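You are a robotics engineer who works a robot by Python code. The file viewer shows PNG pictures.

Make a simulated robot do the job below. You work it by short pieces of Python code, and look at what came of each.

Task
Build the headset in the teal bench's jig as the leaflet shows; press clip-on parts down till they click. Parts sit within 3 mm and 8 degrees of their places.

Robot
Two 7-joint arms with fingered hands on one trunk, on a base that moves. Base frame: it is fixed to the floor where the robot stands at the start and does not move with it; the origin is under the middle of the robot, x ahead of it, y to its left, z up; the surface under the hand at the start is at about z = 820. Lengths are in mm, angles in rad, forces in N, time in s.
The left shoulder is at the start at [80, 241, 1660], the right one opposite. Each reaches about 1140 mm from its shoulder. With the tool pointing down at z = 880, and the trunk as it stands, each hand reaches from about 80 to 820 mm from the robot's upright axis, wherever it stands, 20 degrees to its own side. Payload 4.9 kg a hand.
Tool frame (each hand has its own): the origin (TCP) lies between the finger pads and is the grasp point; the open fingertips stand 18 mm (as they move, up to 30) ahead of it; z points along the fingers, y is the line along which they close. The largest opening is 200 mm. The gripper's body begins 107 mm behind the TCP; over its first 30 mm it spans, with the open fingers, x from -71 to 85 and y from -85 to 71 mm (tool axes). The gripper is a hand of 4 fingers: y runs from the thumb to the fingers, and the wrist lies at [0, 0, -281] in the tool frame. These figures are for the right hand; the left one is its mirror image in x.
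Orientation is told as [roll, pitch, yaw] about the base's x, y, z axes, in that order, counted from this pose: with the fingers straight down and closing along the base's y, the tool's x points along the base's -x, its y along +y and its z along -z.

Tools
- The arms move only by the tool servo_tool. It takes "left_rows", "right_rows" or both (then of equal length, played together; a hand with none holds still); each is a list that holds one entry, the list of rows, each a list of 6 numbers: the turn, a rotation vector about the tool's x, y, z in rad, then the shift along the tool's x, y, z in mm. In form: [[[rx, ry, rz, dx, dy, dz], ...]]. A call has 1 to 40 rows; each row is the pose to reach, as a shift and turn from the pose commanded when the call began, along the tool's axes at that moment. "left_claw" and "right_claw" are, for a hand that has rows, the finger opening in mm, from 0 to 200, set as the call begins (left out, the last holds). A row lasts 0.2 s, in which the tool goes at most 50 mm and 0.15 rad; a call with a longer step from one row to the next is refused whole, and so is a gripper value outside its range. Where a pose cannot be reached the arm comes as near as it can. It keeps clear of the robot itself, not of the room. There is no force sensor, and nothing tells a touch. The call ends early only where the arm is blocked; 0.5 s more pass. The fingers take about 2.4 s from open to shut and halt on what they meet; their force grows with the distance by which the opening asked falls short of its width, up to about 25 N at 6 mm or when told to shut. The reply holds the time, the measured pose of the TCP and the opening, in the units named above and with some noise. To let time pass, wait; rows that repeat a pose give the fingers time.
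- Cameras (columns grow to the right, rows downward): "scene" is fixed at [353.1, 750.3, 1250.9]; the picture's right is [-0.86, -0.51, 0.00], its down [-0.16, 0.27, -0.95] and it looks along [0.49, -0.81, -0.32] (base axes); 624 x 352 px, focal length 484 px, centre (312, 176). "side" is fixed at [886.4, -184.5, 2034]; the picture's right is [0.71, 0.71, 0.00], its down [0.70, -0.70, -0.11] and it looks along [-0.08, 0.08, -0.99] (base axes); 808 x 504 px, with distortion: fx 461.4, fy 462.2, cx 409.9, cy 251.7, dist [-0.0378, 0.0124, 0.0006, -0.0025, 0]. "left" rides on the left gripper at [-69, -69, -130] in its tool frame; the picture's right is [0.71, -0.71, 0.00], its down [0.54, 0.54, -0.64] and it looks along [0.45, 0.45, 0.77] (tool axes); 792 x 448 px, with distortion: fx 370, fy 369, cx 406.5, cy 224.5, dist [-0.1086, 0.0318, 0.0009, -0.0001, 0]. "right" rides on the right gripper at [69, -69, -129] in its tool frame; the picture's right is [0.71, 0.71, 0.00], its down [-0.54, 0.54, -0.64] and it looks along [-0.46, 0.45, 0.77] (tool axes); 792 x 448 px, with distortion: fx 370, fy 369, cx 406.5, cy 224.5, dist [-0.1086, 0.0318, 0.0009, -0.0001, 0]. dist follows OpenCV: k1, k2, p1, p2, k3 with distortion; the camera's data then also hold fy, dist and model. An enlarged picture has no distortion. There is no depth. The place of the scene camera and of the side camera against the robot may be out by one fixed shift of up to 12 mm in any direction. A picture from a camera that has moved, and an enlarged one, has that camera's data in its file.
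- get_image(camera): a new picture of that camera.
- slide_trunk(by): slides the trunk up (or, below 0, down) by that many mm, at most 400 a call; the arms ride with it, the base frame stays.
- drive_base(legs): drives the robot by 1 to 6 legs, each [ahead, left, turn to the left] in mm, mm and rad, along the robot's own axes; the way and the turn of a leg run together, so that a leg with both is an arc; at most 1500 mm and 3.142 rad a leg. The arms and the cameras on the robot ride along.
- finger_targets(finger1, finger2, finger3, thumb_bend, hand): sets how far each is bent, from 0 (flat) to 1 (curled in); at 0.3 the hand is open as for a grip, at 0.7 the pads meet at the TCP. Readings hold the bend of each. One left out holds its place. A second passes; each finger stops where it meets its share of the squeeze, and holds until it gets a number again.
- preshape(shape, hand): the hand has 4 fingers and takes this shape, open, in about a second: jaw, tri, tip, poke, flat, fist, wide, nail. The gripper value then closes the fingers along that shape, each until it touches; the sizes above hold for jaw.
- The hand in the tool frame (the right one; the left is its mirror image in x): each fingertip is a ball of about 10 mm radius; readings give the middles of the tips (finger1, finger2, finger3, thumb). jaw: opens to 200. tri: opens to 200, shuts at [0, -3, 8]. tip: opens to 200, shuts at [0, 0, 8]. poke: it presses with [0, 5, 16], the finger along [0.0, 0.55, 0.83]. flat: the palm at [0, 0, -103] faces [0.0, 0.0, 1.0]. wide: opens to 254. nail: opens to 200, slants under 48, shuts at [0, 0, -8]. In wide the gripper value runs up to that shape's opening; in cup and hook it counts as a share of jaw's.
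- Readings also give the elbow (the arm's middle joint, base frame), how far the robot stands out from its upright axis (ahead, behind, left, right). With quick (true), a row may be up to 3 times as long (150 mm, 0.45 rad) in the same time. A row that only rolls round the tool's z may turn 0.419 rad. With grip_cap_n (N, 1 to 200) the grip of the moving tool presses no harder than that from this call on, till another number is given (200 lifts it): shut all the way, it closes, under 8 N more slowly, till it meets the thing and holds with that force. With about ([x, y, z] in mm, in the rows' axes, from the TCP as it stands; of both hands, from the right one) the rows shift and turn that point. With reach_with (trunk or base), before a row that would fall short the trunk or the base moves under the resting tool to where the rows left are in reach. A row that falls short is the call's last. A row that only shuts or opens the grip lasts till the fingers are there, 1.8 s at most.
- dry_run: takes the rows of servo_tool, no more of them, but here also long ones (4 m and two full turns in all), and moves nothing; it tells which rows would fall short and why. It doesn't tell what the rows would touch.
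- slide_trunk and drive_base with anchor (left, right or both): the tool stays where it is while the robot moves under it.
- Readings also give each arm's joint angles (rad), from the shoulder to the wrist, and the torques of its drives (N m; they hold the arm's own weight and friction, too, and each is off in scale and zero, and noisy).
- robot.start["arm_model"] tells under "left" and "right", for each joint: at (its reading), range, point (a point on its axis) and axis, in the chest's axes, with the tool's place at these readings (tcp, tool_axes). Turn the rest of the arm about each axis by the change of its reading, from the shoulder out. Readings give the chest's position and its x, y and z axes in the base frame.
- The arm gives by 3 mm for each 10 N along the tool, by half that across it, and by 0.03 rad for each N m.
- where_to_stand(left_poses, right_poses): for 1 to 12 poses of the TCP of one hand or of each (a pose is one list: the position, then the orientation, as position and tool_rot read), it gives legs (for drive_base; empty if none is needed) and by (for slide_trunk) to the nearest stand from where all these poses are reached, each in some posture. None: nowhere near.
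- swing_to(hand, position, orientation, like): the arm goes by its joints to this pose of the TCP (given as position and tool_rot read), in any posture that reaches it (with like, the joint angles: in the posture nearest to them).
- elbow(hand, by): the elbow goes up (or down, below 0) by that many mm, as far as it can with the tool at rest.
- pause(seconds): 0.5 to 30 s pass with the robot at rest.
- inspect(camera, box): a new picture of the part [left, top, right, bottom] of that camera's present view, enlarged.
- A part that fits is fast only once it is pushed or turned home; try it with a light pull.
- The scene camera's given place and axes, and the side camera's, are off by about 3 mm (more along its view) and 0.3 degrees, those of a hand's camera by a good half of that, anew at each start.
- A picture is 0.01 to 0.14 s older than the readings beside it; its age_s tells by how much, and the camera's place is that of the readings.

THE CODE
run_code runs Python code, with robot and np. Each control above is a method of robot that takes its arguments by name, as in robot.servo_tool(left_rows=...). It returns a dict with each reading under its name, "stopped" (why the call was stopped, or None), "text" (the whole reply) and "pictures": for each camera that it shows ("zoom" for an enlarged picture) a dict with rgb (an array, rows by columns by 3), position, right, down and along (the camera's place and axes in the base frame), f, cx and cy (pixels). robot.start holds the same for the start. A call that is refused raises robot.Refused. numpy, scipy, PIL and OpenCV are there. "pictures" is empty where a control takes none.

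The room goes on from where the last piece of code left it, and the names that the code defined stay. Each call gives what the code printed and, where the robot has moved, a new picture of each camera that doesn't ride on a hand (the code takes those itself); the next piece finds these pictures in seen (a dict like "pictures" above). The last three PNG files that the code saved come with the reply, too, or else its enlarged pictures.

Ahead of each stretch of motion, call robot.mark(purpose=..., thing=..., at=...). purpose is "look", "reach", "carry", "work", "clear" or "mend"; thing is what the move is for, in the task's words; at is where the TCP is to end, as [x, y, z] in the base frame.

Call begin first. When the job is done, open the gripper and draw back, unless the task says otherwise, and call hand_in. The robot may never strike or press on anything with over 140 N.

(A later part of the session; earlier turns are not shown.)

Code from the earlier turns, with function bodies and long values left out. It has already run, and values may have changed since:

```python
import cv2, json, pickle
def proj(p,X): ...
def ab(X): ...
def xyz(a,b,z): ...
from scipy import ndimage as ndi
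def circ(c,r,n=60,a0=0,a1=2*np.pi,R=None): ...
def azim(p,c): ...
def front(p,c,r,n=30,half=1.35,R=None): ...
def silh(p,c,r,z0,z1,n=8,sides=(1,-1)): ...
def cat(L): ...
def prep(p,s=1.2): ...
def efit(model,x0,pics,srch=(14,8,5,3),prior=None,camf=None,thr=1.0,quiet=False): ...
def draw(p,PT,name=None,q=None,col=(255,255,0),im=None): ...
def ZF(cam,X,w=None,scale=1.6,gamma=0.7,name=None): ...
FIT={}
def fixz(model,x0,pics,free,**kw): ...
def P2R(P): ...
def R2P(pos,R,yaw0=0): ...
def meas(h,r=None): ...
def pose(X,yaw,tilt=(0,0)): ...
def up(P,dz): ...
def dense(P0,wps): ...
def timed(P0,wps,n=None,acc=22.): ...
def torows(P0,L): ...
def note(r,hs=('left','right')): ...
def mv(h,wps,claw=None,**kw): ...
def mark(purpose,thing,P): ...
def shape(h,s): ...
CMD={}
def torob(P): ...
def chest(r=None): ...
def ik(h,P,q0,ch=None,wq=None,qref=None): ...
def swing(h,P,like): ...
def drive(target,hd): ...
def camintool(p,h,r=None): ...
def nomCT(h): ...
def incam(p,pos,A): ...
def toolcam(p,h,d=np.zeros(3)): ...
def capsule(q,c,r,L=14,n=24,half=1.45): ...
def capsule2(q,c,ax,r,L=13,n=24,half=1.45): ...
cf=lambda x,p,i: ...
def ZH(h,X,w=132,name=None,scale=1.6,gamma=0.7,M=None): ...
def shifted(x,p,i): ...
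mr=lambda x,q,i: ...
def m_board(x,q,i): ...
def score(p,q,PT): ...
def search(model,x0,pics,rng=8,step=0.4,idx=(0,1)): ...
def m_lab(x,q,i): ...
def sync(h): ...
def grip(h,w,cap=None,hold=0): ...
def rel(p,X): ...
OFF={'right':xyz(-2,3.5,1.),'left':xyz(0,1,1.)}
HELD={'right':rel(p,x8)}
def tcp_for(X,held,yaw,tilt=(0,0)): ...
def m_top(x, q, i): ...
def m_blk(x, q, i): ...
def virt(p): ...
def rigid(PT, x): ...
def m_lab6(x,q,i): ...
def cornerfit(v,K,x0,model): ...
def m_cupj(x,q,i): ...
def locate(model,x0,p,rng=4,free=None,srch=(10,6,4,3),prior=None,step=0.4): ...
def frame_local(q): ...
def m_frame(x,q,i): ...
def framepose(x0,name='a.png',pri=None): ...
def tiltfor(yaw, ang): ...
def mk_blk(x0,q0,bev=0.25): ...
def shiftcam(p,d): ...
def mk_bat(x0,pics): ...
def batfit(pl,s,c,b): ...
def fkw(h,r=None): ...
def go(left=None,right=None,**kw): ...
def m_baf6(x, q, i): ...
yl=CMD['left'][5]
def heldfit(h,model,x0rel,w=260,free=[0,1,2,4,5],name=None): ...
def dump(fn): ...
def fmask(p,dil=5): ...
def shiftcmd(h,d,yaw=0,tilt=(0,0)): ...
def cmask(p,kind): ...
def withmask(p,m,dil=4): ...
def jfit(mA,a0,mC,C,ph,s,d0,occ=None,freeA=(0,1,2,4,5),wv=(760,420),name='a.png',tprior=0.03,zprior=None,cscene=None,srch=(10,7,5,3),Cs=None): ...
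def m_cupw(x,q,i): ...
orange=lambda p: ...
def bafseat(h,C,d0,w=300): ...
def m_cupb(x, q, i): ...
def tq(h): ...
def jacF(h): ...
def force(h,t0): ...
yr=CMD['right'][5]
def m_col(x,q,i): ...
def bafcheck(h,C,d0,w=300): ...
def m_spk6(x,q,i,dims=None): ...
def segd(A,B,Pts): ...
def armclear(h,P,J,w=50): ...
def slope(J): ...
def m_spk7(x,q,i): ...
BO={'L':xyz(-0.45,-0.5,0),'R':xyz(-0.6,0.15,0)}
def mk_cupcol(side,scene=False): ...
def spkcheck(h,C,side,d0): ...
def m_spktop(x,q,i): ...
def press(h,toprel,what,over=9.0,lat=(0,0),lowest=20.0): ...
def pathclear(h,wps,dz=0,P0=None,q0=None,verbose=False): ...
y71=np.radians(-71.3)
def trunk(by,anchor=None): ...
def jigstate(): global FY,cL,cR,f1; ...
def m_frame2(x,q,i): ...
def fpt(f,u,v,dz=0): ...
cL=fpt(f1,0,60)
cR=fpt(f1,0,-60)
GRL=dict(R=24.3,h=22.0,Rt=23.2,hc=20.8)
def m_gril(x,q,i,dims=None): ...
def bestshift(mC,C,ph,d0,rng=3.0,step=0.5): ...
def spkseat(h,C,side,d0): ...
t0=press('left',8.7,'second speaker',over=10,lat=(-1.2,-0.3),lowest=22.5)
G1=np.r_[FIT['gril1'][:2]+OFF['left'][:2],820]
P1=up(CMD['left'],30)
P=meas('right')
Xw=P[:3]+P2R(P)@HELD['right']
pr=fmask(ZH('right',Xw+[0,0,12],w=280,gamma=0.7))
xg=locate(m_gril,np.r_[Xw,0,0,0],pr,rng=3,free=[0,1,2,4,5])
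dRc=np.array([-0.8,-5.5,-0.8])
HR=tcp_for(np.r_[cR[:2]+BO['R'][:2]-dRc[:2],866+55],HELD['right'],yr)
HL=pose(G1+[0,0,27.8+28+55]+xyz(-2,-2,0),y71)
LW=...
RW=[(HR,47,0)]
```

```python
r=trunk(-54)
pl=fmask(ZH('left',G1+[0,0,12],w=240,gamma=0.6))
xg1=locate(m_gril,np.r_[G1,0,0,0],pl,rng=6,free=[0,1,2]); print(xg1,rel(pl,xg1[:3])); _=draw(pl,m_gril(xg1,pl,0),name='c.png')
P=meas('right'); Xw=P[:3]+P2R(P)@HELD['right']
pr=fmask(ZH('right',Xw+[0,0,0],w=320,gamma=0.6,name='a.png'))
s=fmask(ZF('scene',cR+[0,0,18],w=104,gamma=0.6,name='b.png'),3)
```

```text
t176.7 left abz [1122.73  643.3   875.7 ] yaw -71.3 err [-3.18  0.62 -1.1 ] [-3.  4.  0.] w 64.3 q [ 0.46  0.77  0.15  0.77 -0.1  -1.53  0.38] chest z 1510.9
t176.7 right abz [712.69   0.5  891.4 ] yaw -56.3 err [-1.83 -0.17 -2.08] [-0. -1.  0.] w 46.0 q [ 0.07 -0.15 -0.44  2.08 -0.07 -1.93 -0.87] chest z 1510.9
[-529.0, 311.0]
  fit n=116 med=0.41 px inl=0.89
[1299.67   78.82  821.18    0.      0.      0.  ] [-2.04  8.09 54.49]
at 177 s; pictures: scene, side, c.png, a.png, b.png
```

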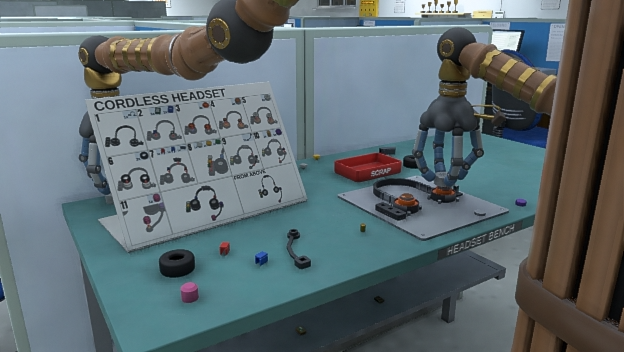

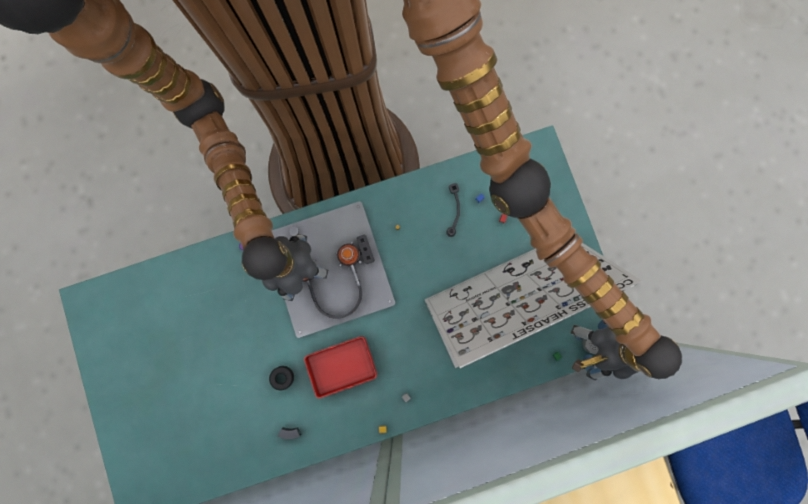

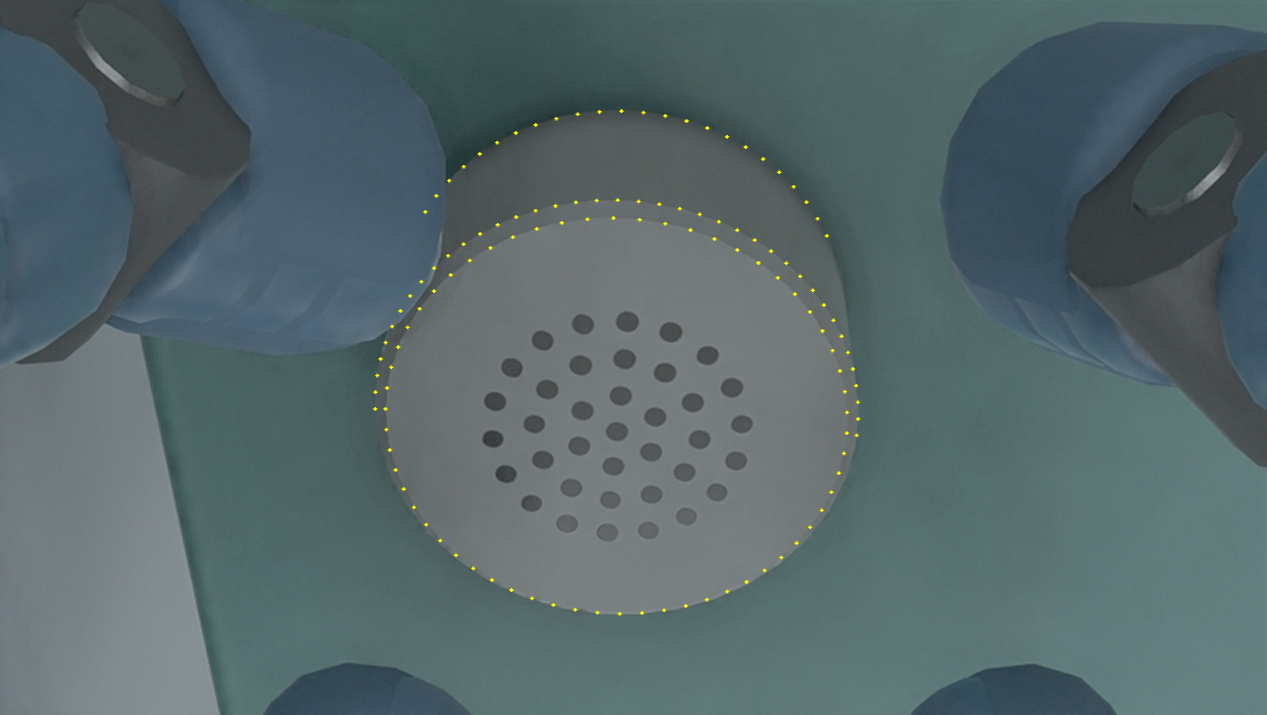

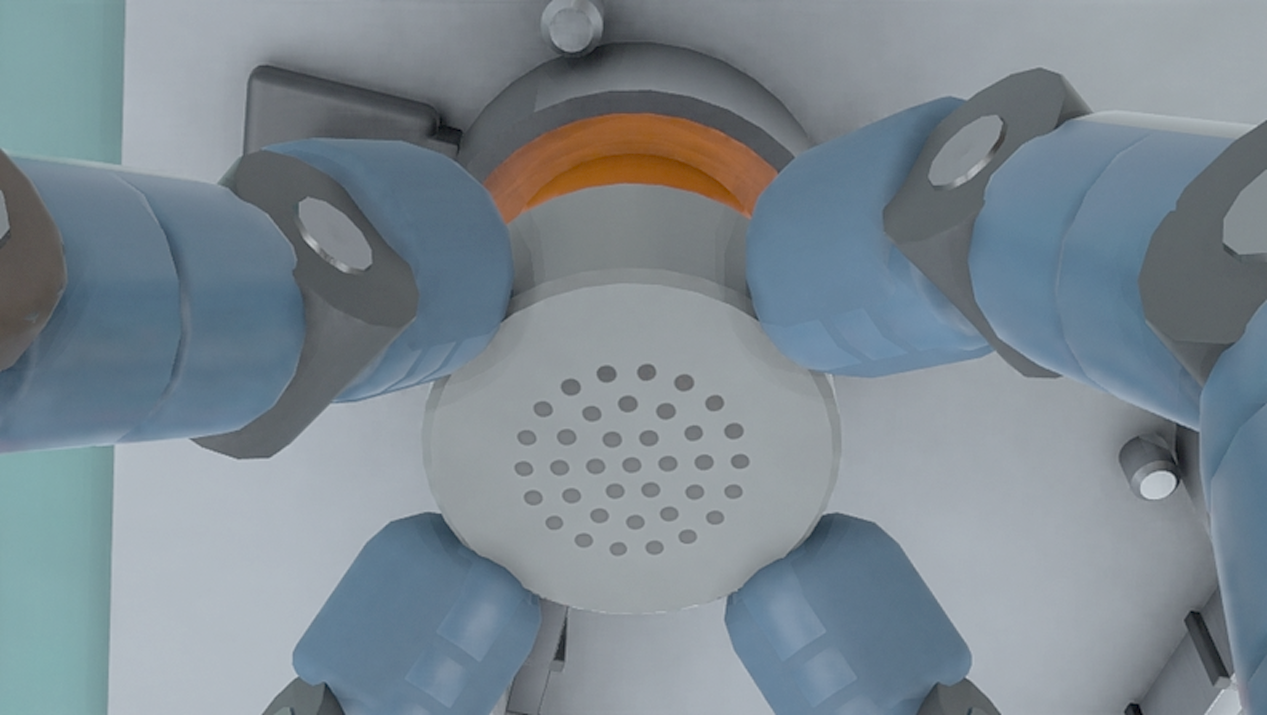

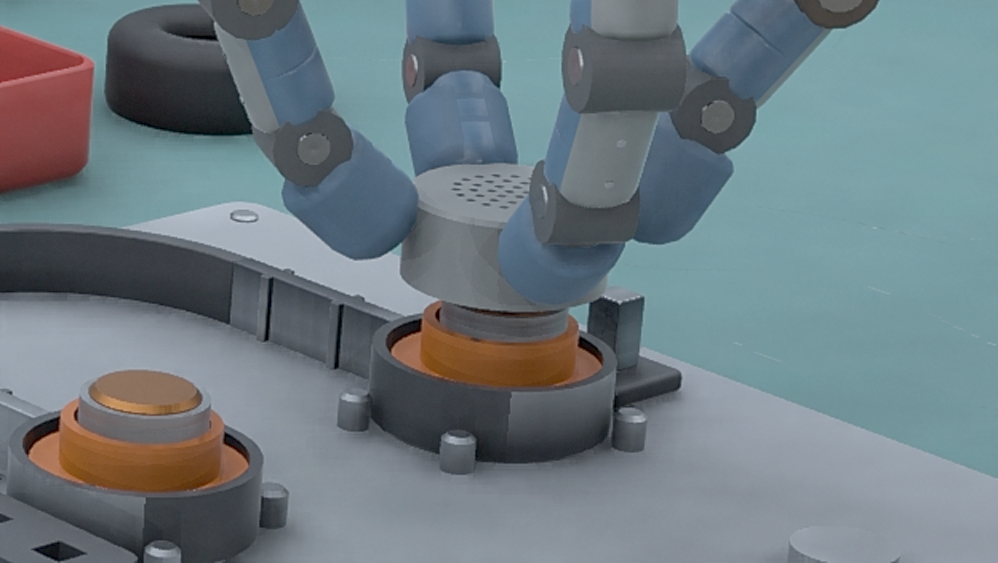

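```python
def bestshift(mC,C,ph,d0,rng=3.0,step=0.3,sig=3.0):
    F=prep(ph); best=None
    Fs=ndi.gaussian_filter(F,(1,1,0)); gx=ndi.sobel(Fs,1)[...,:]; gx=np.stack([ndi.sobel(Fs[...,k],1) for k in range(3)],-1); gy=np.stack([ndi.sobel(Fs[...,k],0) for k in range(3)],-1)
    Pm,Tm=mC(C,shiftcam(ph,d0),0); H_,W_=F.shape[:2]; mk=ph.get('_mask',np.ones((H_,W_),bool))
    uv=proj(ph,Pm-d0); t=proj(ph,Pm-d0+0.05*Tm)-uv; t/=np.linalg.norm(t,axis=1)[:,None]; nr=np.c_[t[:,1],-t[:,0]]
    for dx in np.arange(-rng,rng+.01,step):
        for dy in np.arange(-rng,rng+.01,step):
            d=d0+[dx,dy,0]; uv=proj(ph,Pm-d); iu=np.clip(uv[:,0].astype(int),0,W_-1); iv=np.clip(uv[:,1].astype(int),0,H_-1)
            g=np.linalg.norm(gx[iv,iu]*nr[:,:1]+gy[iv,iu]*nr[:,1:],axis=1); ok=mk[iv,iu]&(uv[:,0]>0)&(uv[:,1]>0)&(uv[:,0]<W_)&(uv[:,1]<H_)
            sc=np.sqrt(np.minimum(g[ok],60)).sum()/(ok.sum()+5)*np.exp(-0.1*(dx*dx+dy*dy)/sig**2)
            if best is None or sc>best[0]: best=(sc,d)
    return best[1]
def hull_mask(p,pts):
    uv=proj(p,pts); m=np.zeros(p['rgb'].shape[:2],np.uint8); cv2.fillConvexPoly(m,cv2.convexHull(uv.astype(np.float32)).astype(np.int32),1); return m>0
def cylpts(x,R_,h_): return rigid(cat([circ((0,0,0),R_,40),circ((0,0,h_),R_,40)]),np.r_[x[:3],0,x[4],x[5]])[0]
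def m_gril2(x,q,i):
    a=azim(q,x[:3])
    L=[m_gril(x,q,i)]
    if np.linalg.norm(q['position']-x[:3])>500: L+=[silh(q,x[:3],24.3,x[2]+1,x[2]+12,10),rigid(circ((0,0,0),24.3,20,a-1.45,a+1.45),np.r_[x[:3],0,x[4],x[5]])]
    return cat(L)
def partcheck(h,mA,R_,h_,mC,mCs,C,d0,w=320,zc=18,heldfree=(0,1,2,4,5),zprior=None):
    P=meas(h); Xw=P[:3]+P2R(P)@HELD[h]
    p=fmask(ZH(h,Xw,w=w,gamma=0.6)); s=fmask(ZF('scene',C+[0,0,zc],w=104,gamma=0.6),3)
    xs=fixz(mA,np.r_[Xw,0,0,0],[p],heldfree,srch=(12,8,5,3))
    mh=hull_mask(p,cylpts(xs,R_,h_))
    d0=bestshift(mC,C,withmask(p,mh),np.array(d0,float))
    a0=np.r_[xs[:3]+d0,0,xs[4],xs[5]]
    ms=hull_mask(s,cylpts(a0,R_,h_))
    occ=lambda q: mh if q is p else ms
    a,d=jfit(mA,a0,mC,C,p,s,d0,occ=occ,cscene=mCs,srch=(10,8,5,3),zprior=zprior)
    return a,d
aR,dR=partcheck('right',m_gril2,24.3,21.6,mk_cupcol('R'),mk_cupcol('R',True),cR,dRc)
```

```text
fit n=79 med=0.28 px inl=0.90
  fit n=199 med=0.62 px inl=0.83
scene shift [0.09 0.57 0.  ]
  fit n=234 med=0.49 px inl=0.85
part-target abz [-0.69 -0.27 18.7 ] yaw/tilt deg [0.   0.21 0.76] camshift [ 0.67 -5.54 -2.15] rel [ 2.43 -1.86 26.47]
at 177 s; pictures: a.png
```

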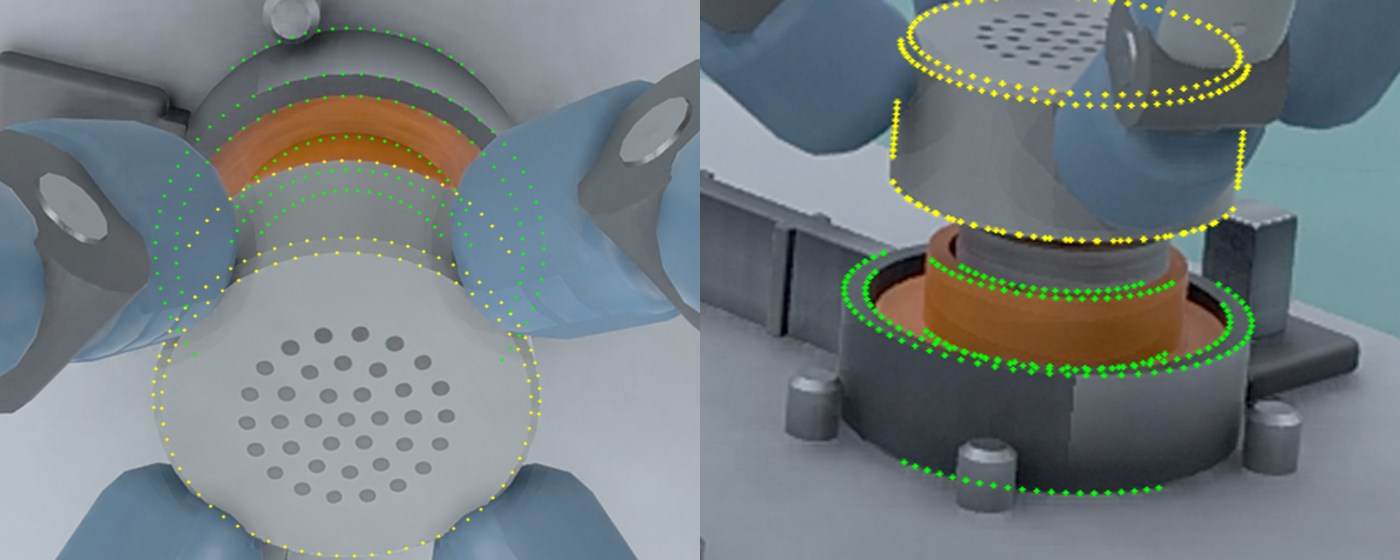

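```python
BO['R']=xyz(-0.6,-0.1,0)
TRf=shiftcmd('right',cR+BO['R']+[0,0,7.95+1.6]-aR[:3])
dl=xg1[:3]+[0,0,27.8]-pl['M'][:3]
TLf=shiftcmd('left',dl)
pathclear('left',[(TLf,10,0)])
mark('carry','grille over the right collar; left hand to the far grille',TRf)
r=go(left=[(up(TLf,20),8,6),(TLf,9,0)],right=[(TRf,4,0)])
aR,dR=partcheck('right',m_gril2,24.3,21.6,mk_cupcol('R'),mk_cupcol('R',True),cR,dR)
pl=fmask(ZH('left',xg1[:3]+[0,0,12],w=280,gamma=0.6))
xg1=locate(m_gril,xg1,pl,rng=4,free=[0,1,2]); print(xg1,rel(pl,xg1[:3])); _=draw(pl,m_gril(xg1,pl,0),name='b.png')
```

```text
3 rows {'fore': 30, 'wrist': 99, 'neck': 86, 'hand': 75, 'cam': 128, 'wall_hand': 14, 'wall_cam': 64, '-err': -0.0} q [ 0.48  0.88  0.14  0.48 -0.11 -1.36  0.4 ]
t177.9 left abz [1129.01  647.3   849.5 ] yaw -71.1 err [-3.86  0.89 -0.58] [3. 2. 3.] w 64.3 q [ 0.47  0.82  0.14  0.6  -0.11 -1.42  0.39] chest z 1510.8
t177.9 right abz [713.76   0.58 882.8 ] yaw -56.3 err [-0.98 -0.68 -1.52] [-0. -1.  0.] w 46.0 q [ 0.07 -0.15 -0.43  2.06 -0.07 -1.91 -0.87] chest z 1510.8
   fk-true [-8.9  -1.31 -0.66]  read-true [-5.05 -2.69 -3.94]
   fk-true [-3.84  3.91  1.78]  read-true [1.47 1.93 0.58]
  fit n=77 med=0.31 px inl=0.92
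  fit n=155 med=0.64 px inl=0.84
scene shift [0.01 0.59 0.  ]
  fit n=220 med=0.49 px inl=0.90
part-target abz [-0.36  0.14  9.61] yaw/tilt deg [0.   0.15 0.67] camshift [ 0.14 -4.9  -2.74] rel [ 2.42 -1.87 26.38]
  fit n=122 med=0.34 px inl=0.93
[1299.22   79.29  820.79    0.      0.      0.  ] [ 0.03  0.3  28.71]
at 178 s; pictures: scene, side, a.png, b.png
```

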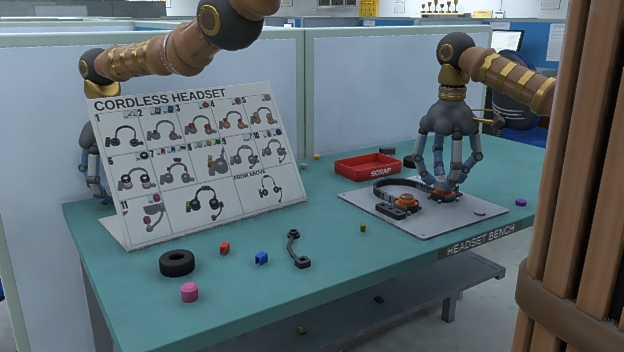

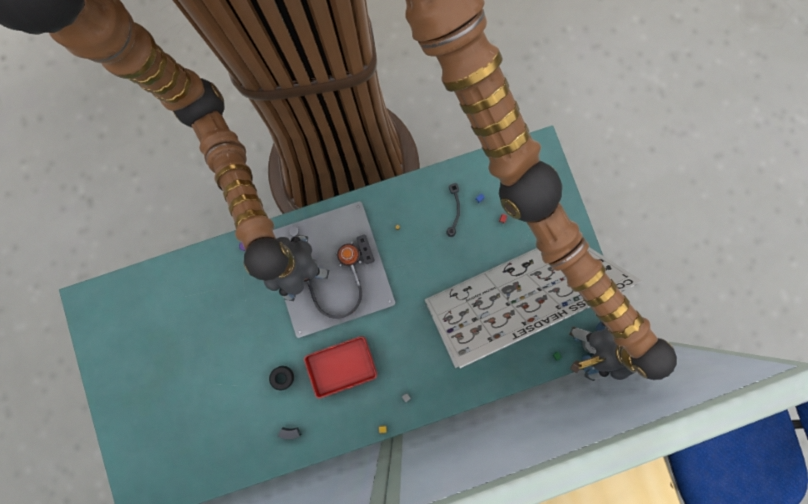

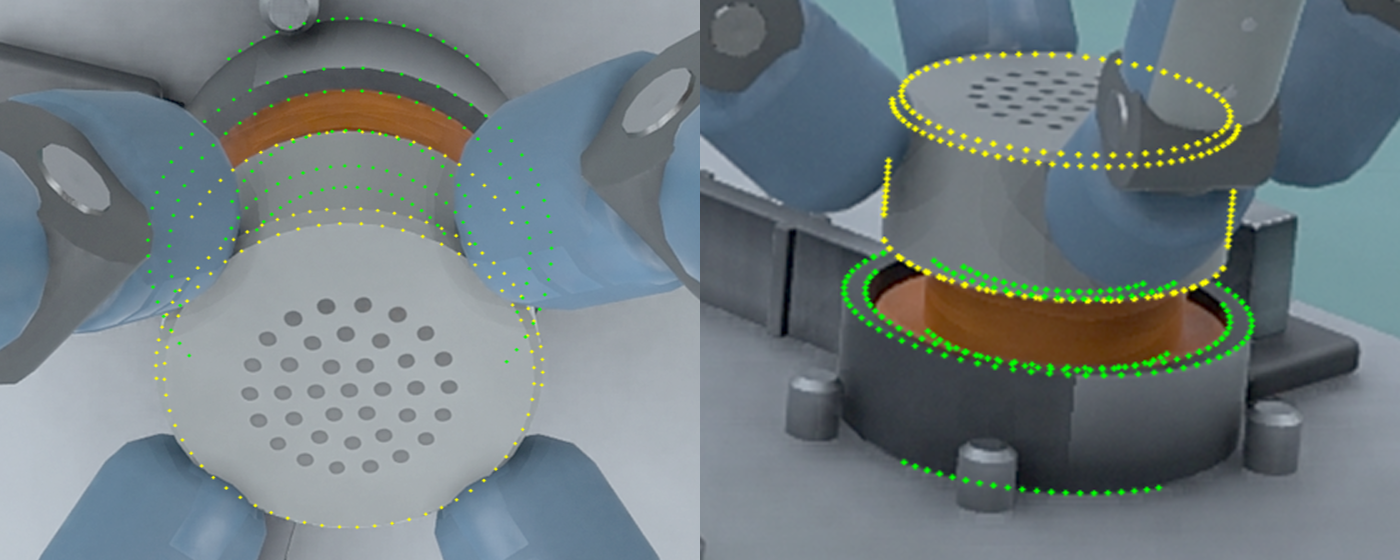

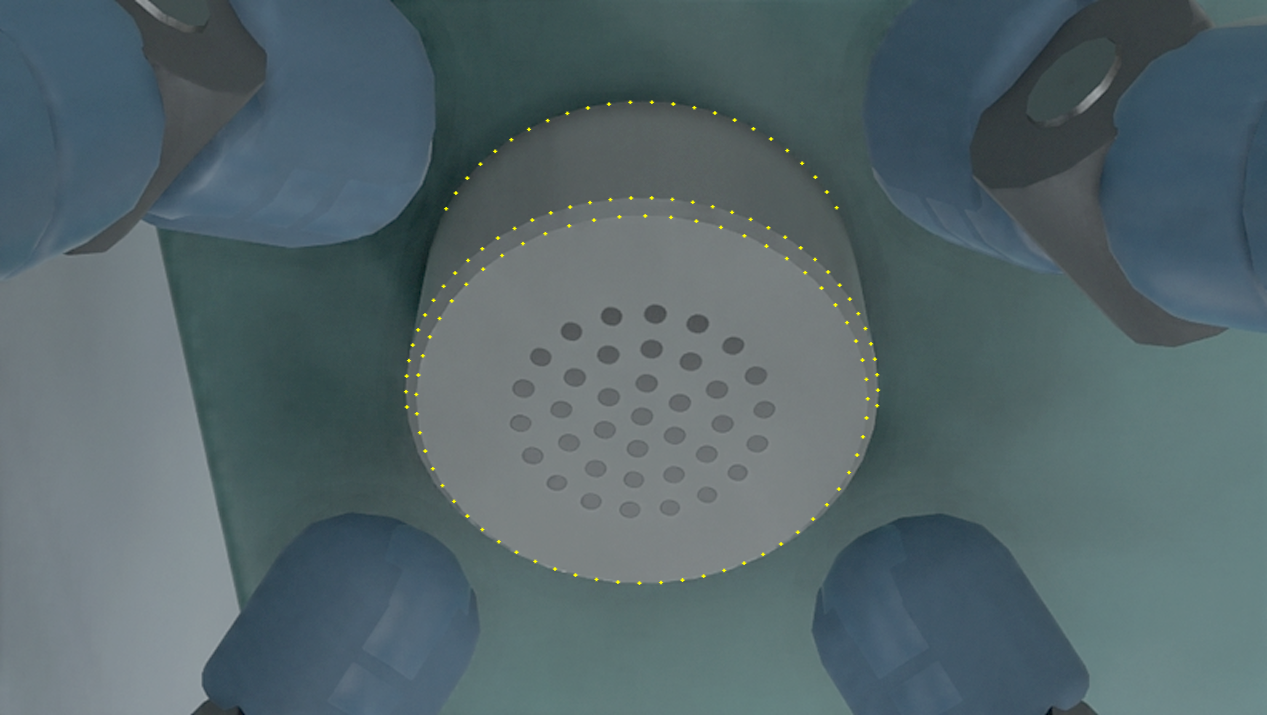

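```python
t0=tq('right')
r=go(left=[(up(CMD['left'],-1.3),4,0)],right=[(shiftcmd('right',xyz(-0.1,-0.1,-12.3)),2.5,0)],lc=0,grip_cap_n=8,stretch=False)
print(force('right',t0),r['left_width'])
def mk_cuprim(scene=False):
    def m(x,q,i):
        a=azim(q,x[:3])
        L=[circ(x[:3],28.92,50,a-1.9,a+1.9),circ(x[:3],25.88,40,a-1.3,a+1.3),front(q,(x[0],x[1],x[2]-18.1),28.92,20,1.3 if scene else 0.7)]
        if scene: L+= [silh(q,x[:3],28.92,x[2]-10,x[2]-1,8)]
        return cat(L)
    return m
def m_griltop(x,q,i):
    a=azim(q,x[:3])
    L=[rigid(cat([circ((0,0,GRL['h']),GRL['Rt'],60),circ((0,0,GRL['hc']),24.3,40,a-1.6,a+1.6)]),np.r_[x[:3],0,x[4],x[5]])]
    if np.linalg.norm(q['position']-x[:3])>500: L+=[silh(q,x[:3],24.3,x[2]+6,x[2]+16,10)]
    return cat(L)
aR,dR=partcheck('right',m_griltop,24.3,21.6,mk_cuprim(),mk_cuprim(True),cR,dR,zc=10)
```

```text
t179.3 left abz [1129.06  647.65  847.6 ] yaw -71.1 err [-3.66  1.19 -1.18] [1. 1. 3.] w 45.8 q [ 0.48  0.83  0.14  0.58 -0.11 -1.41  0.39] chest z 1511.1
t179.3 right abz [713.36   0.27 869.4 ] yaw -56.3 err [-1.35 -0.74 -2.62] [-0. -1.  0.] w 45.9 q [ 0.07 -0.16 -0.43  2.03 -0.07 -1.88 -0.88] chest z 1511.1
   fk-true [-9.96 -2.32 -2.22]  read-true [-5.01 -2.33 -4.54]
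   fk-true [-3.26  3.25  1.58]  read-true [ 1.17  1.72 -0.52]
(np.float64(-3.1463343810823194), array([-1.14, -1.78, -2.98])) 45.8
  fit n=67 med=0.28 px inl=0.97
  fit n=52 med=0.68 px inl=0.81
scene shift [0.09 0.46 0.  ]
  fit n=155 med=0.40 px inl=0.85
part-target abz [-0.17  0.1  -2.47] yaw/tilt deg [ 0.   -0.02 -0.15] camshift [ 0.5  -5.04 -1.8 ] rel [ 2.36 -1.55 25.99]
at 179 s; pictures: scene, side, a.png
```

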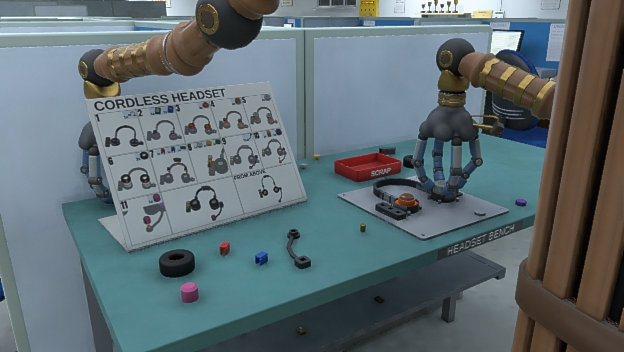

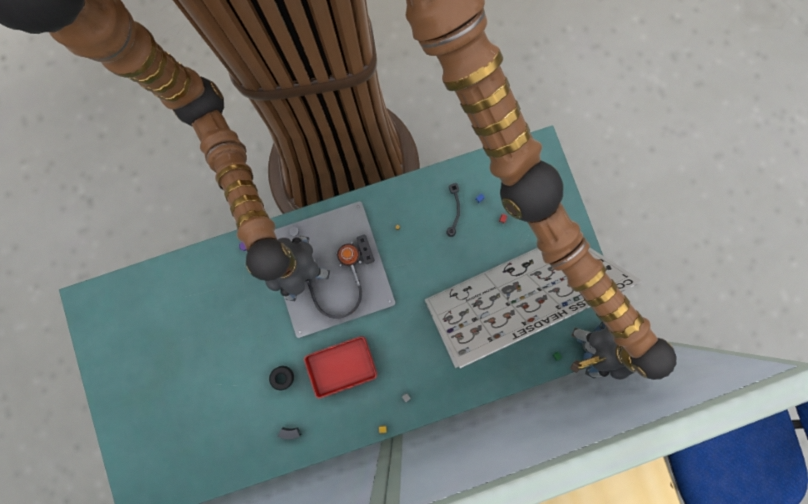

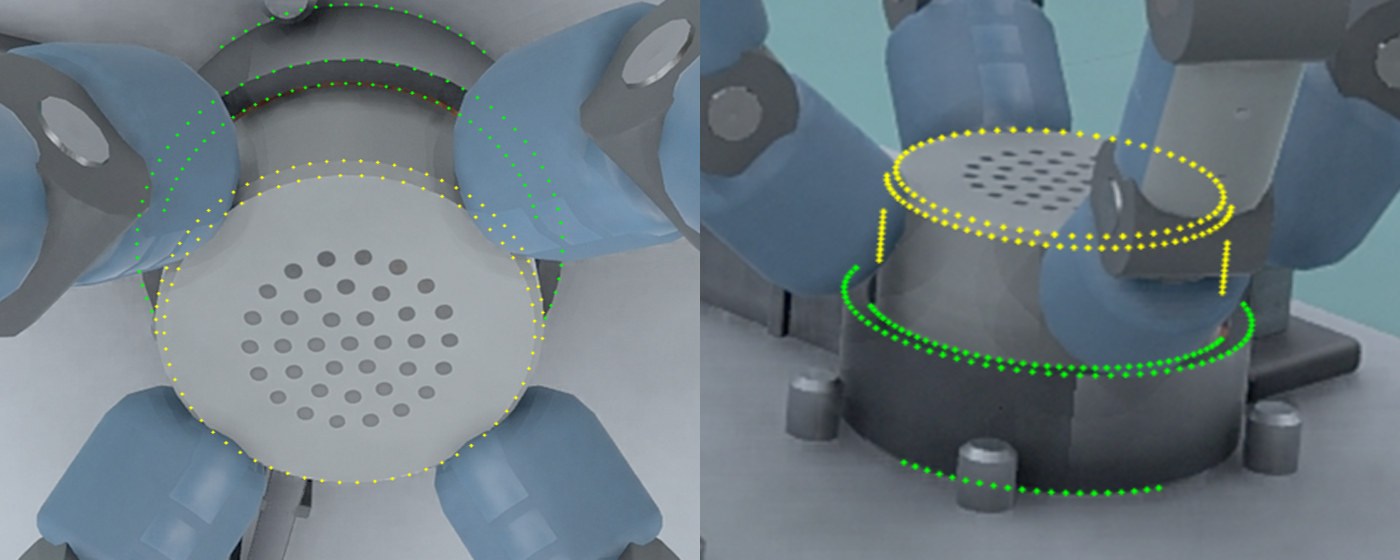

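```python
mark('clear','grille',CMD['right'])
r=grip('right',57,cap=200)
t0=press('right',4.4,'grille',over=10,lat=(2.0,-1.2),lowest=22.5)
s=ZF('scene',cR+[0,0,14],w=104,gamma=0.6,name='b.png')
pl=fmask(ZH('left',xg1[:3]+[0,0,12],w=280,gamma=0.6))
xg1=locate(m_gril,xg1,pl,rng=4,free=[0,1,2,4,5]); print(xg1,rel(pl,xg1[:3])); _=draw(pl,m_gril(xg1,pl,0),name='a.png'); HELD['left']=rel(pl,xg1[:3])
```

```text
t180.6 right abz [713.89  -0.81 868.8 ] yaw -56.3 err [-1.35 -1.94 -3.22] [-0. -1.  0.] w 56.8 q [ 0.07 -0.16 -0.43  2.03 -0.07 -1.87 -0.88] chest z 1511.8
   fk-true [-1.86  2.32  1.3 ]  read-true [ 1.7   0.64 -1.12]
[[38.0, 0.1, 8.6], [0.4, 38.2, 9.3], [-37.4, -0.1, 8.5], [0.5, -38.1, 8.3]]
t181.4 right abz [710.86   1.04 890.1 ] yaw -56.3 err [-1.14  0.06 -4.02] [-2. -2.  0.] w 57.2 q [ 0.07 -0.16 -0.43  2.08 -0.07 -1.93 -0.87] chest z 1511.8
   fk-true [-2.86  1.49  1.01]  read-true [ 1.    2.53 -1.92]
t183.9 right abz [711.3    1.04 890.4 ] yaw -56.3 err [-0.74 -0.14 -3.72] [-0. -1.  0.] w 0.1 q [ 0.07 -0.15 -0.43  2.08 -0.07 -1.93 -0.87] chest z 1511.8
   fk-true [-2.74  1.59  1.28]  read-true [ 1.45  2.52 -1.62]
[[11.4, 0.2, 8.9], [0.5, 9.8, 9.4], [-9.3, 0.9, 10.3], [0.0, -8.8, 9.0]]
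t185.0 right abz [711.52   0.37 884.2 ] yaw -56.4 err [-0.84 -0.84  4.08] [-8. -6. -1.] w 0.1 q [ 0.06 -0.16 -0.43  2.06 -0.08 -1.91 -0.87] chest z 1511.8
   fk-true [-4.06  3.63  8.14]  read-true [1.67 1.85 6.18]
dz fk -7.13792587489786 force (np.float64(-18.60312413664479), array([  6.59,   2.84, -20.8 ])) [[10.3, 0.2, 8.8], [1.2, 8.5, 9.2], [-8.8, 0.0, 9.2], [0.0, -8.8, 9.0]]
  fit n=83 med=0.35 px inl=0.99
[1298.25   77.48  821.94    0.      0.01    0.01] [-1.57 -1.09 25.66]
at 185 s; pictures: scene, side, b.png, a.png
```

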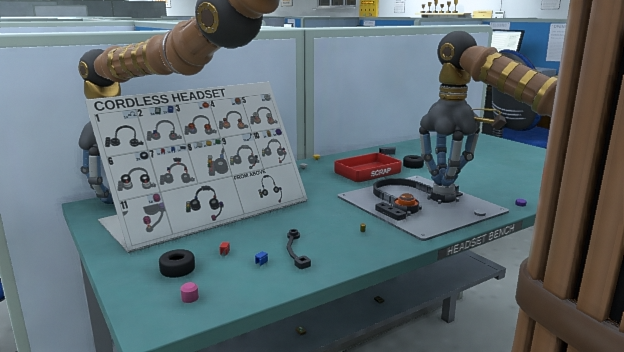

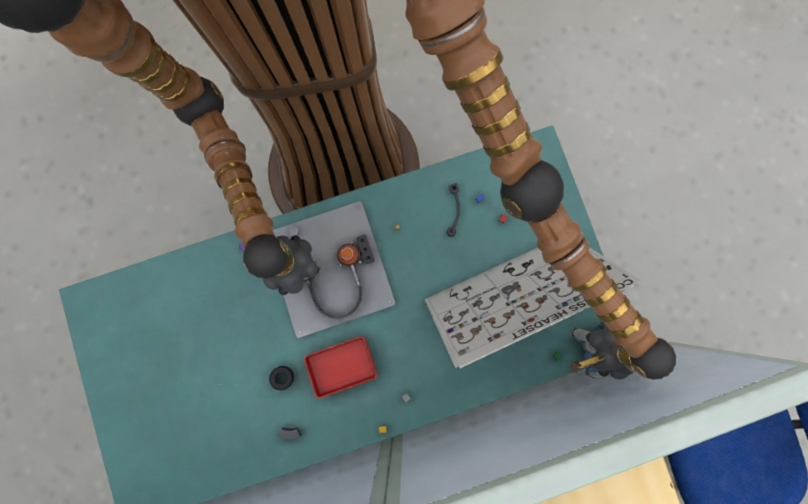

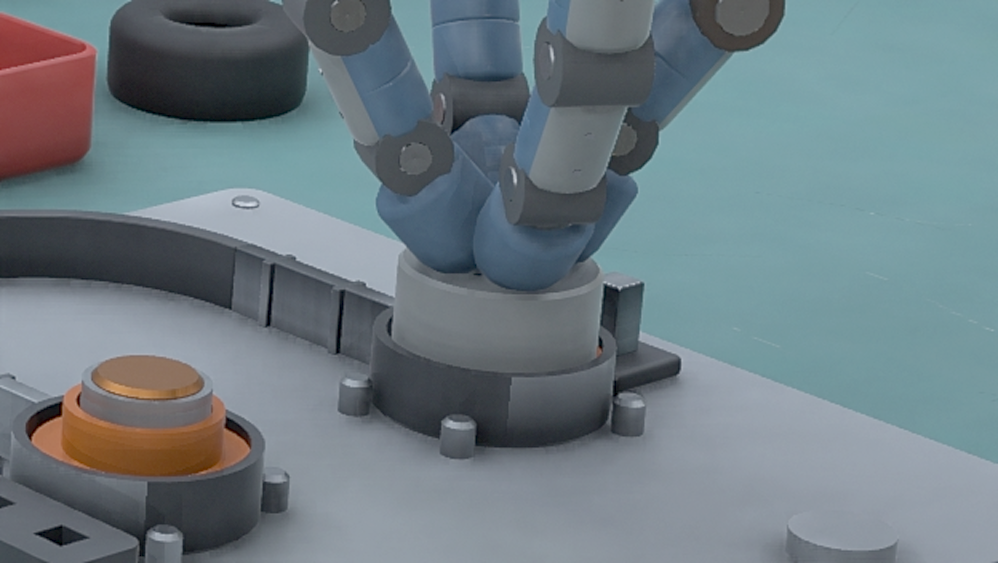

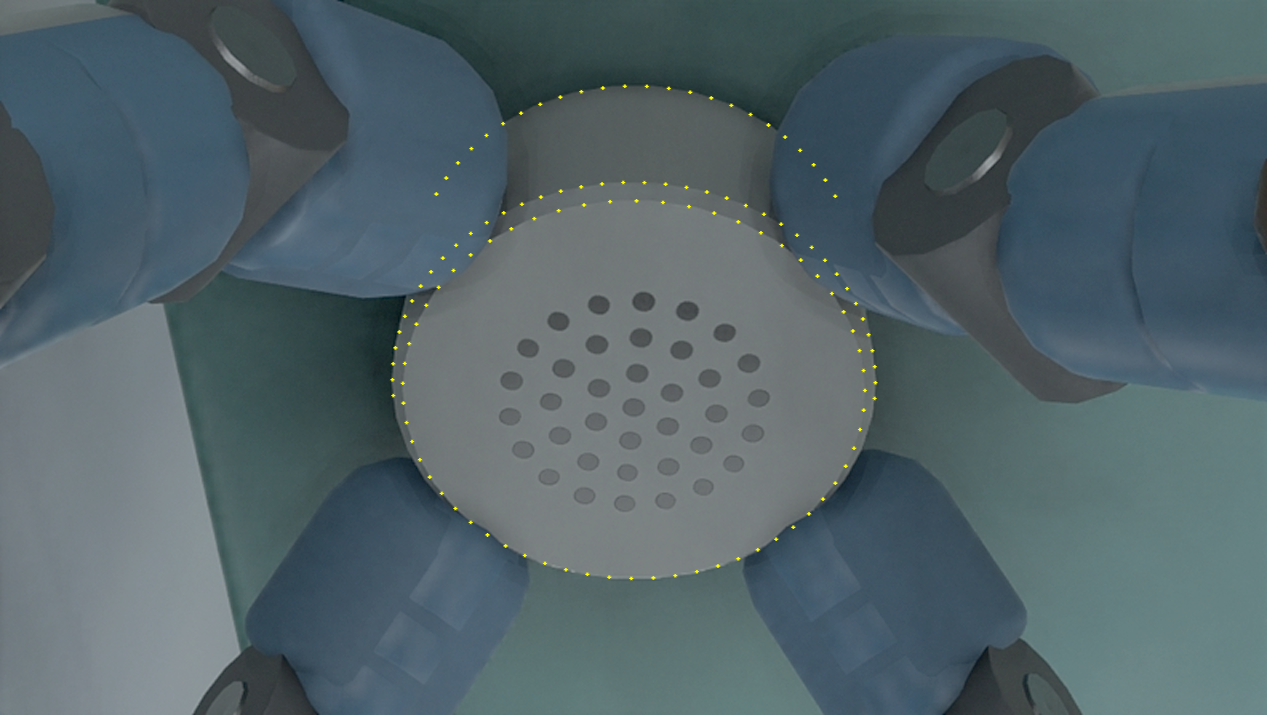

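```python
mark('carry','second grille to the left cup',up(CMD['left'],54))
r=trunk(54)
pl=fmask(ZH('left',meas('left')[:3]+[0,0,-14],w=280,gamma=0.6)); P=meas('left')
xg1=locate(m_gril,np.r_[P[:3]+P2R(P)@HELD['left'],0,0,0],pl,rng=3,free=[0,1,2,4,5]); HELD['left']=rel(pl,xg1[:3]); print(HELD['left'],np.degrees(xg1[4:]))
K2=np.r_[FIT['cush2'][:2]+OFF['right'][:2],820]
HR=pose(K2+[0,0,28+30],yr)
HL=tcp_for(np.r_[cL[:2]+BO['L'][:2]-np.array([-0.3,-5.5]),864],HELD['left'],yl)
C_=CMD['left']
LW=[(pose(xyz(1124,560,905),y71),35,40),(pose(xyz(1122,112,908),y71),47,100),(up(HL,24),47,22),(HL,12,0)]
RW=[(up(HR,35),40,30),(HR,18,0)]
pathclear('left',LW); go(left=LW,right=RW,dry=True)
print([ (ab(a_[:3]).round(),) for a_ in timed(CMD['left'],LW)][8:20:2])
```

```text
t186.3 left abz [1130.71  647.25  900.  ] yaw -71.1 err [-2.36  0.09 -2.78] [3. 2. 3.] w 45.6 q [ 0.48  0.83  0.13  0.58 -0.1  -1.41  0.39] chest z 1566.0
t186.3 right abz [710.81   1.58 931.7 ] yaw -56.3 err [-0.94  0.56 -2.42] [-1.  0.  0.] w 0.1 q [ 0.07 -0.16 -0.44  2.05 -0.07 -1.9  -0.88] chest z 1566.0
[-583.0, 257.0]
  fit n=84 med=0.32 px inl=0.98
[-1.54 -1.01 25.76] [0.56 0.26]
22 rows {'fore': 59, 'wrist': 90, 'neck': 48, 'hand': 24, 'cam': 85, 'wall_hand': 16, 'wall_cam': 66, '-err': -0.0} q [-0.42 -0.14 -0.13  1.93 -0.02 -1.8   0.71]
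22 rows; every row is in reach
left fingertips at the last pose, as now bent (base frame): [[673.0, -236.0, 881.0], [716.0, -221.0, 881.0], [701.0, -179.0, 881.0], [659.0, -193.0, 881.0]]
right fingertips at the last pose, as now bent (base frame): [[786.0, -537.0, 866.0], [799.0, -540.0, 866.0], [798.0, -553.0, 865.0], [784.0, -551.0, 866.0]]
[(array([1123.,  285.,  907.]),), (array([1121.,  191.,  907.]),), (array([1068.,  120.,  909.]),), (array([975., 116., 910.]),), (array([881., 118., 911.]),), (array([787., 120., 913.]),)]
at 186 s; pictures: scene, side, 464_zoom.png
```

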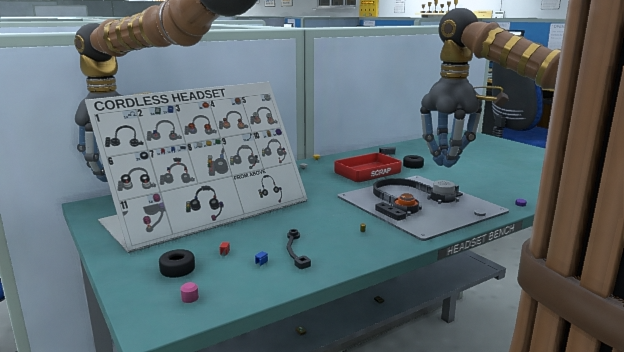

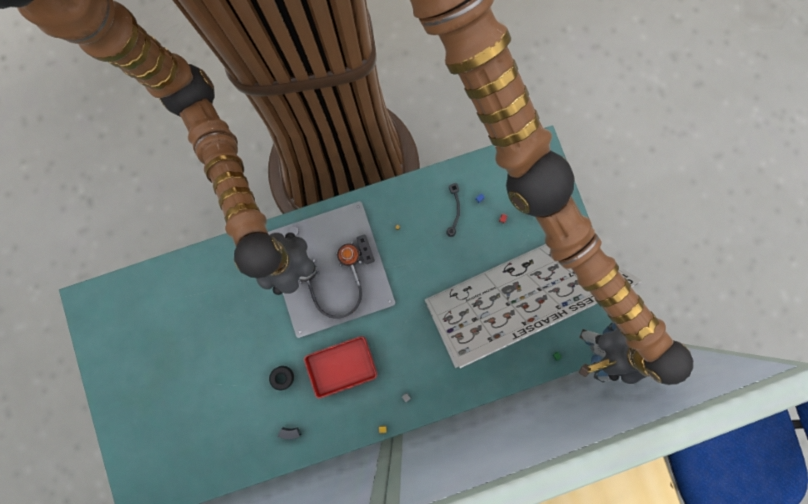

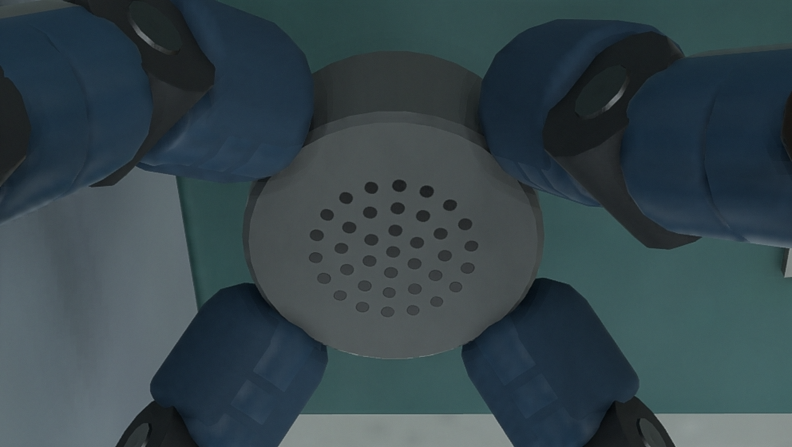

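```python
HR=pose(K2+[0,0,26+30],y71)
RW=[(up(HR,35),40,30),(HR,18,0)]
mark('carry','second grille over the left collar; right hand to the cushion',HL)
r=go(left=LW,right=RW,rc=76,stretch=False)
aL,dL_=partcheck('left',m_gril2,24.3,21.6,mk_cupcol('L'),mk_cupcol('L',True),cL,[-0.3,-5.5,0.5])
pr=fmask(ZH('right',K2+[0,0,12],w=280,gamma=0.5,name='b.png'))
```

```text
t191.8 left abz [707.01 116.53 890.6 ] yaw -115.9 err [-4.72 -3.77  0.84] [4. 0. 4.] w 45.5 q [-0.44 -0.14 -0.12  1.95 -0.02 -1.81  0.72] chest z 1564.2
t191.8 right abz [ 952.13 -136.93  873.4 ] yaw -71.0 err [-0.47  1.39 -2.6 ] [2. 4. 4.] w 76.6 q [ 0.12  0.37 -0.32  1.3   0.11 -1.66 -0.77] chest z 1564.2
   fk-true [-7.55 -6.86 -1.57]  read-true [-3.76 -7.25 -2.52]
   fk-true [-2.85  3.75  1.68]  read-true [ 1.02  4.02 -0.5 ]
  fit n=82 med=0.28 px inl=0.96
  fit n=199 med=0.49 px inl=0.93
scene shift [0.11 0.81 0.  ]
  fit n=183 med=0.39 px inl=0.85
part-target abz [-3.18 -5.7  20.54] yaw/tilt deg [ 0.    0.32 -0.41] camshift [-0.05 -5.25 -0.09] rel [-1.88 -0.91 25.89]
at 192 s; pictures: scene, side, a.png, b.png
```

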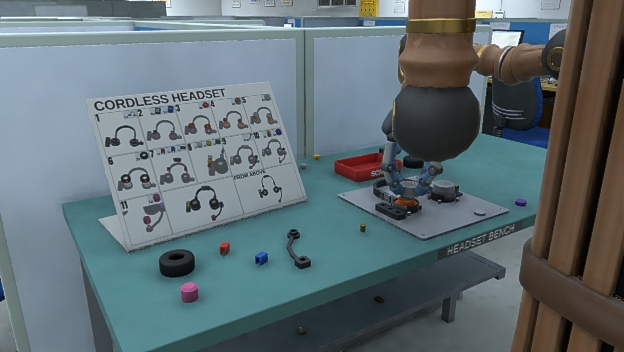

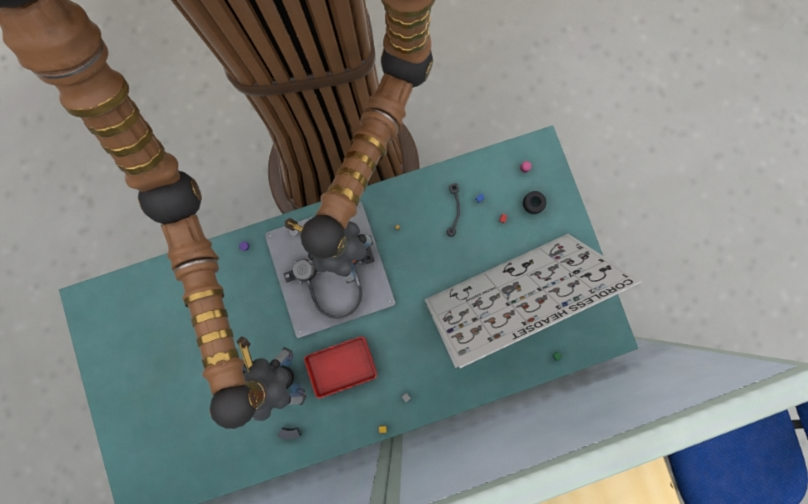

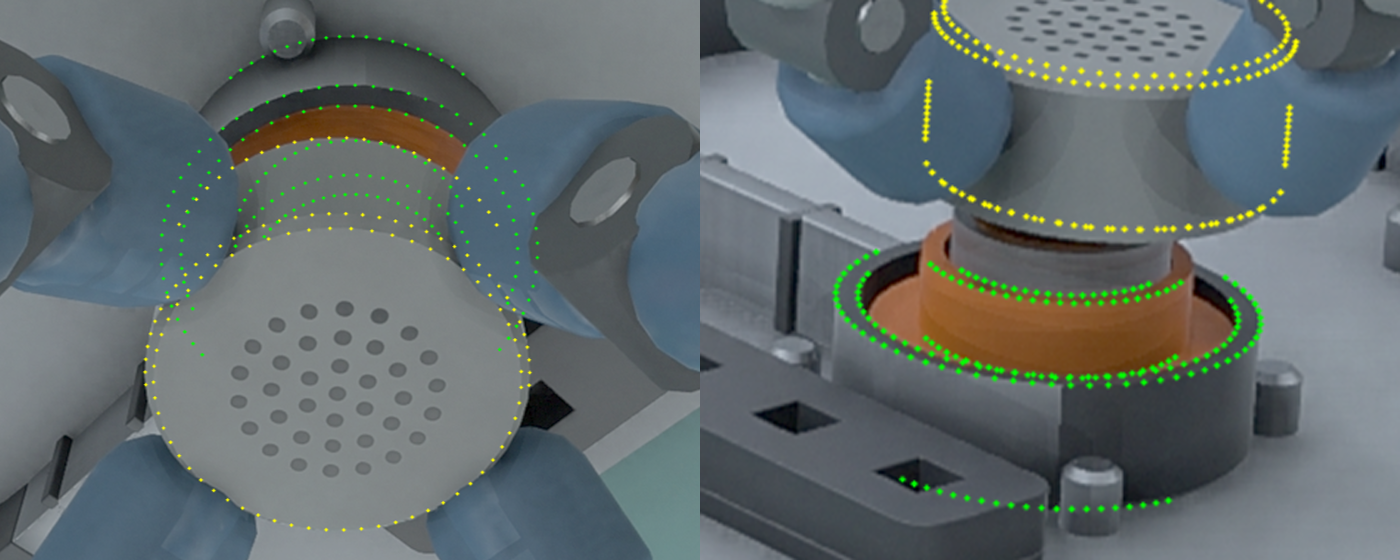

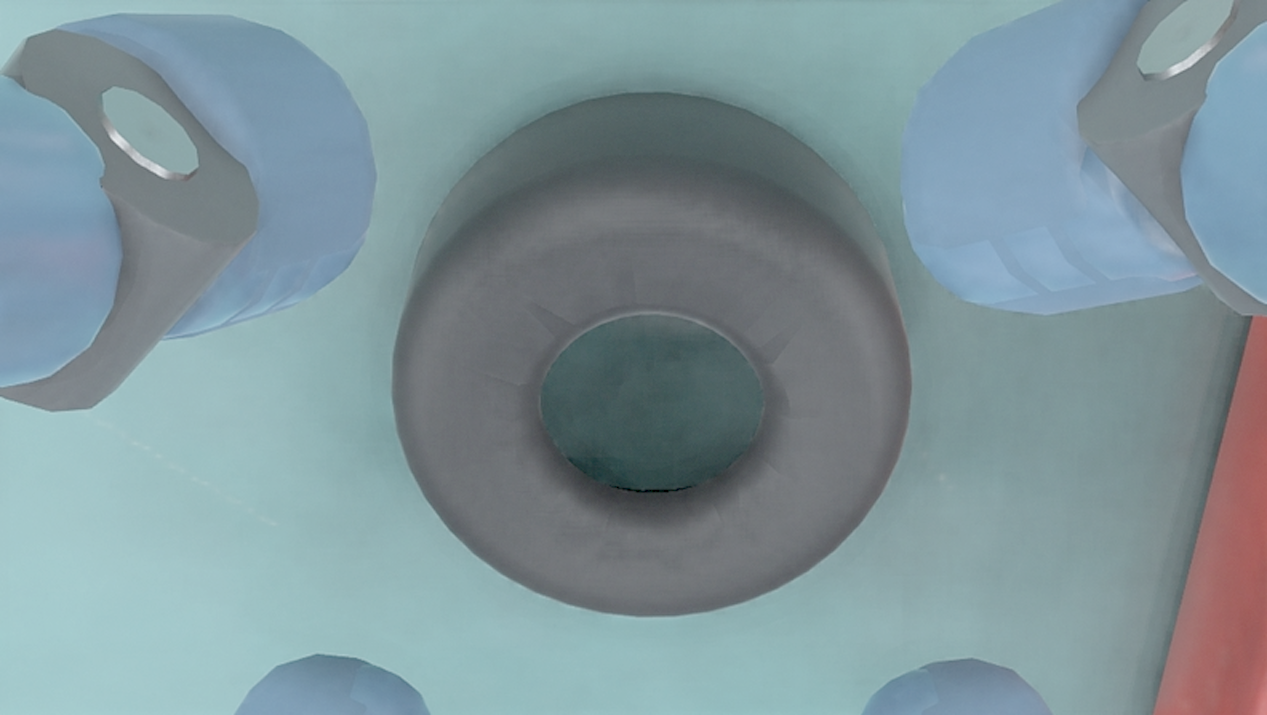

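```python
CU=dict(R=29.8,Rh=12.6,zh=22.0,Rb=28.5,zb=21.5)
def m_cu(x,q,i,dims=None):
    R_,Rh,zh,Rb,zb=(CU['R'],CU['Rh'],CU['zh'],CU['Rb'],CU['zb']) if dims is None else dims
    a=azim(q,x[:3])
    if np.linalg.norm(q['position']-x[:3])>500:
        return cat([rigid(circ((0,0,0),R_,40,a-1.45,a+1.45),np.r_[x[:3],0,x[4],x[5]]),silh(q,x[:3],R_,x[2]+2,x[2]+15,12)])
    return rigid(cat([circ((0,0,0),R_,30,a-1.2,a+1.2),circ((0,0,zh),Rh,40),circ((0,0,zb),Rb,40,a+1.7,a+2*np.pi-1.7)]),np.r_[x[:3],0,x[4],x[5]])
xk=search(m_cu,np.r_[K2[:2],820.7,0,0,0],[pr],rng=5)
y=efit(lambda y,q,i:m_cu(np.r_[y[:2],820.7,0,0,0],q,i,y[2:7]),np.r_[xk[:2],29.8,12.6,22,28.5,21.5],[pr],srch=(20,14,8,5,3)); print(y,rel(pr,np.r_[y[:2],820.7]))
_=draw(pr,m_cu(np.r_[y[:2],820.7,0,0,0],pr,0,y[2:7]),name='b.png')
```

```text
fit n=109 med=0.36 px inl=0.92
[ 794.85 -545.44   30.17   12.91   20.12   29.55   20.1 ] [-1.15  2.3  52.69]
at 192 s; pictures: b.png
```

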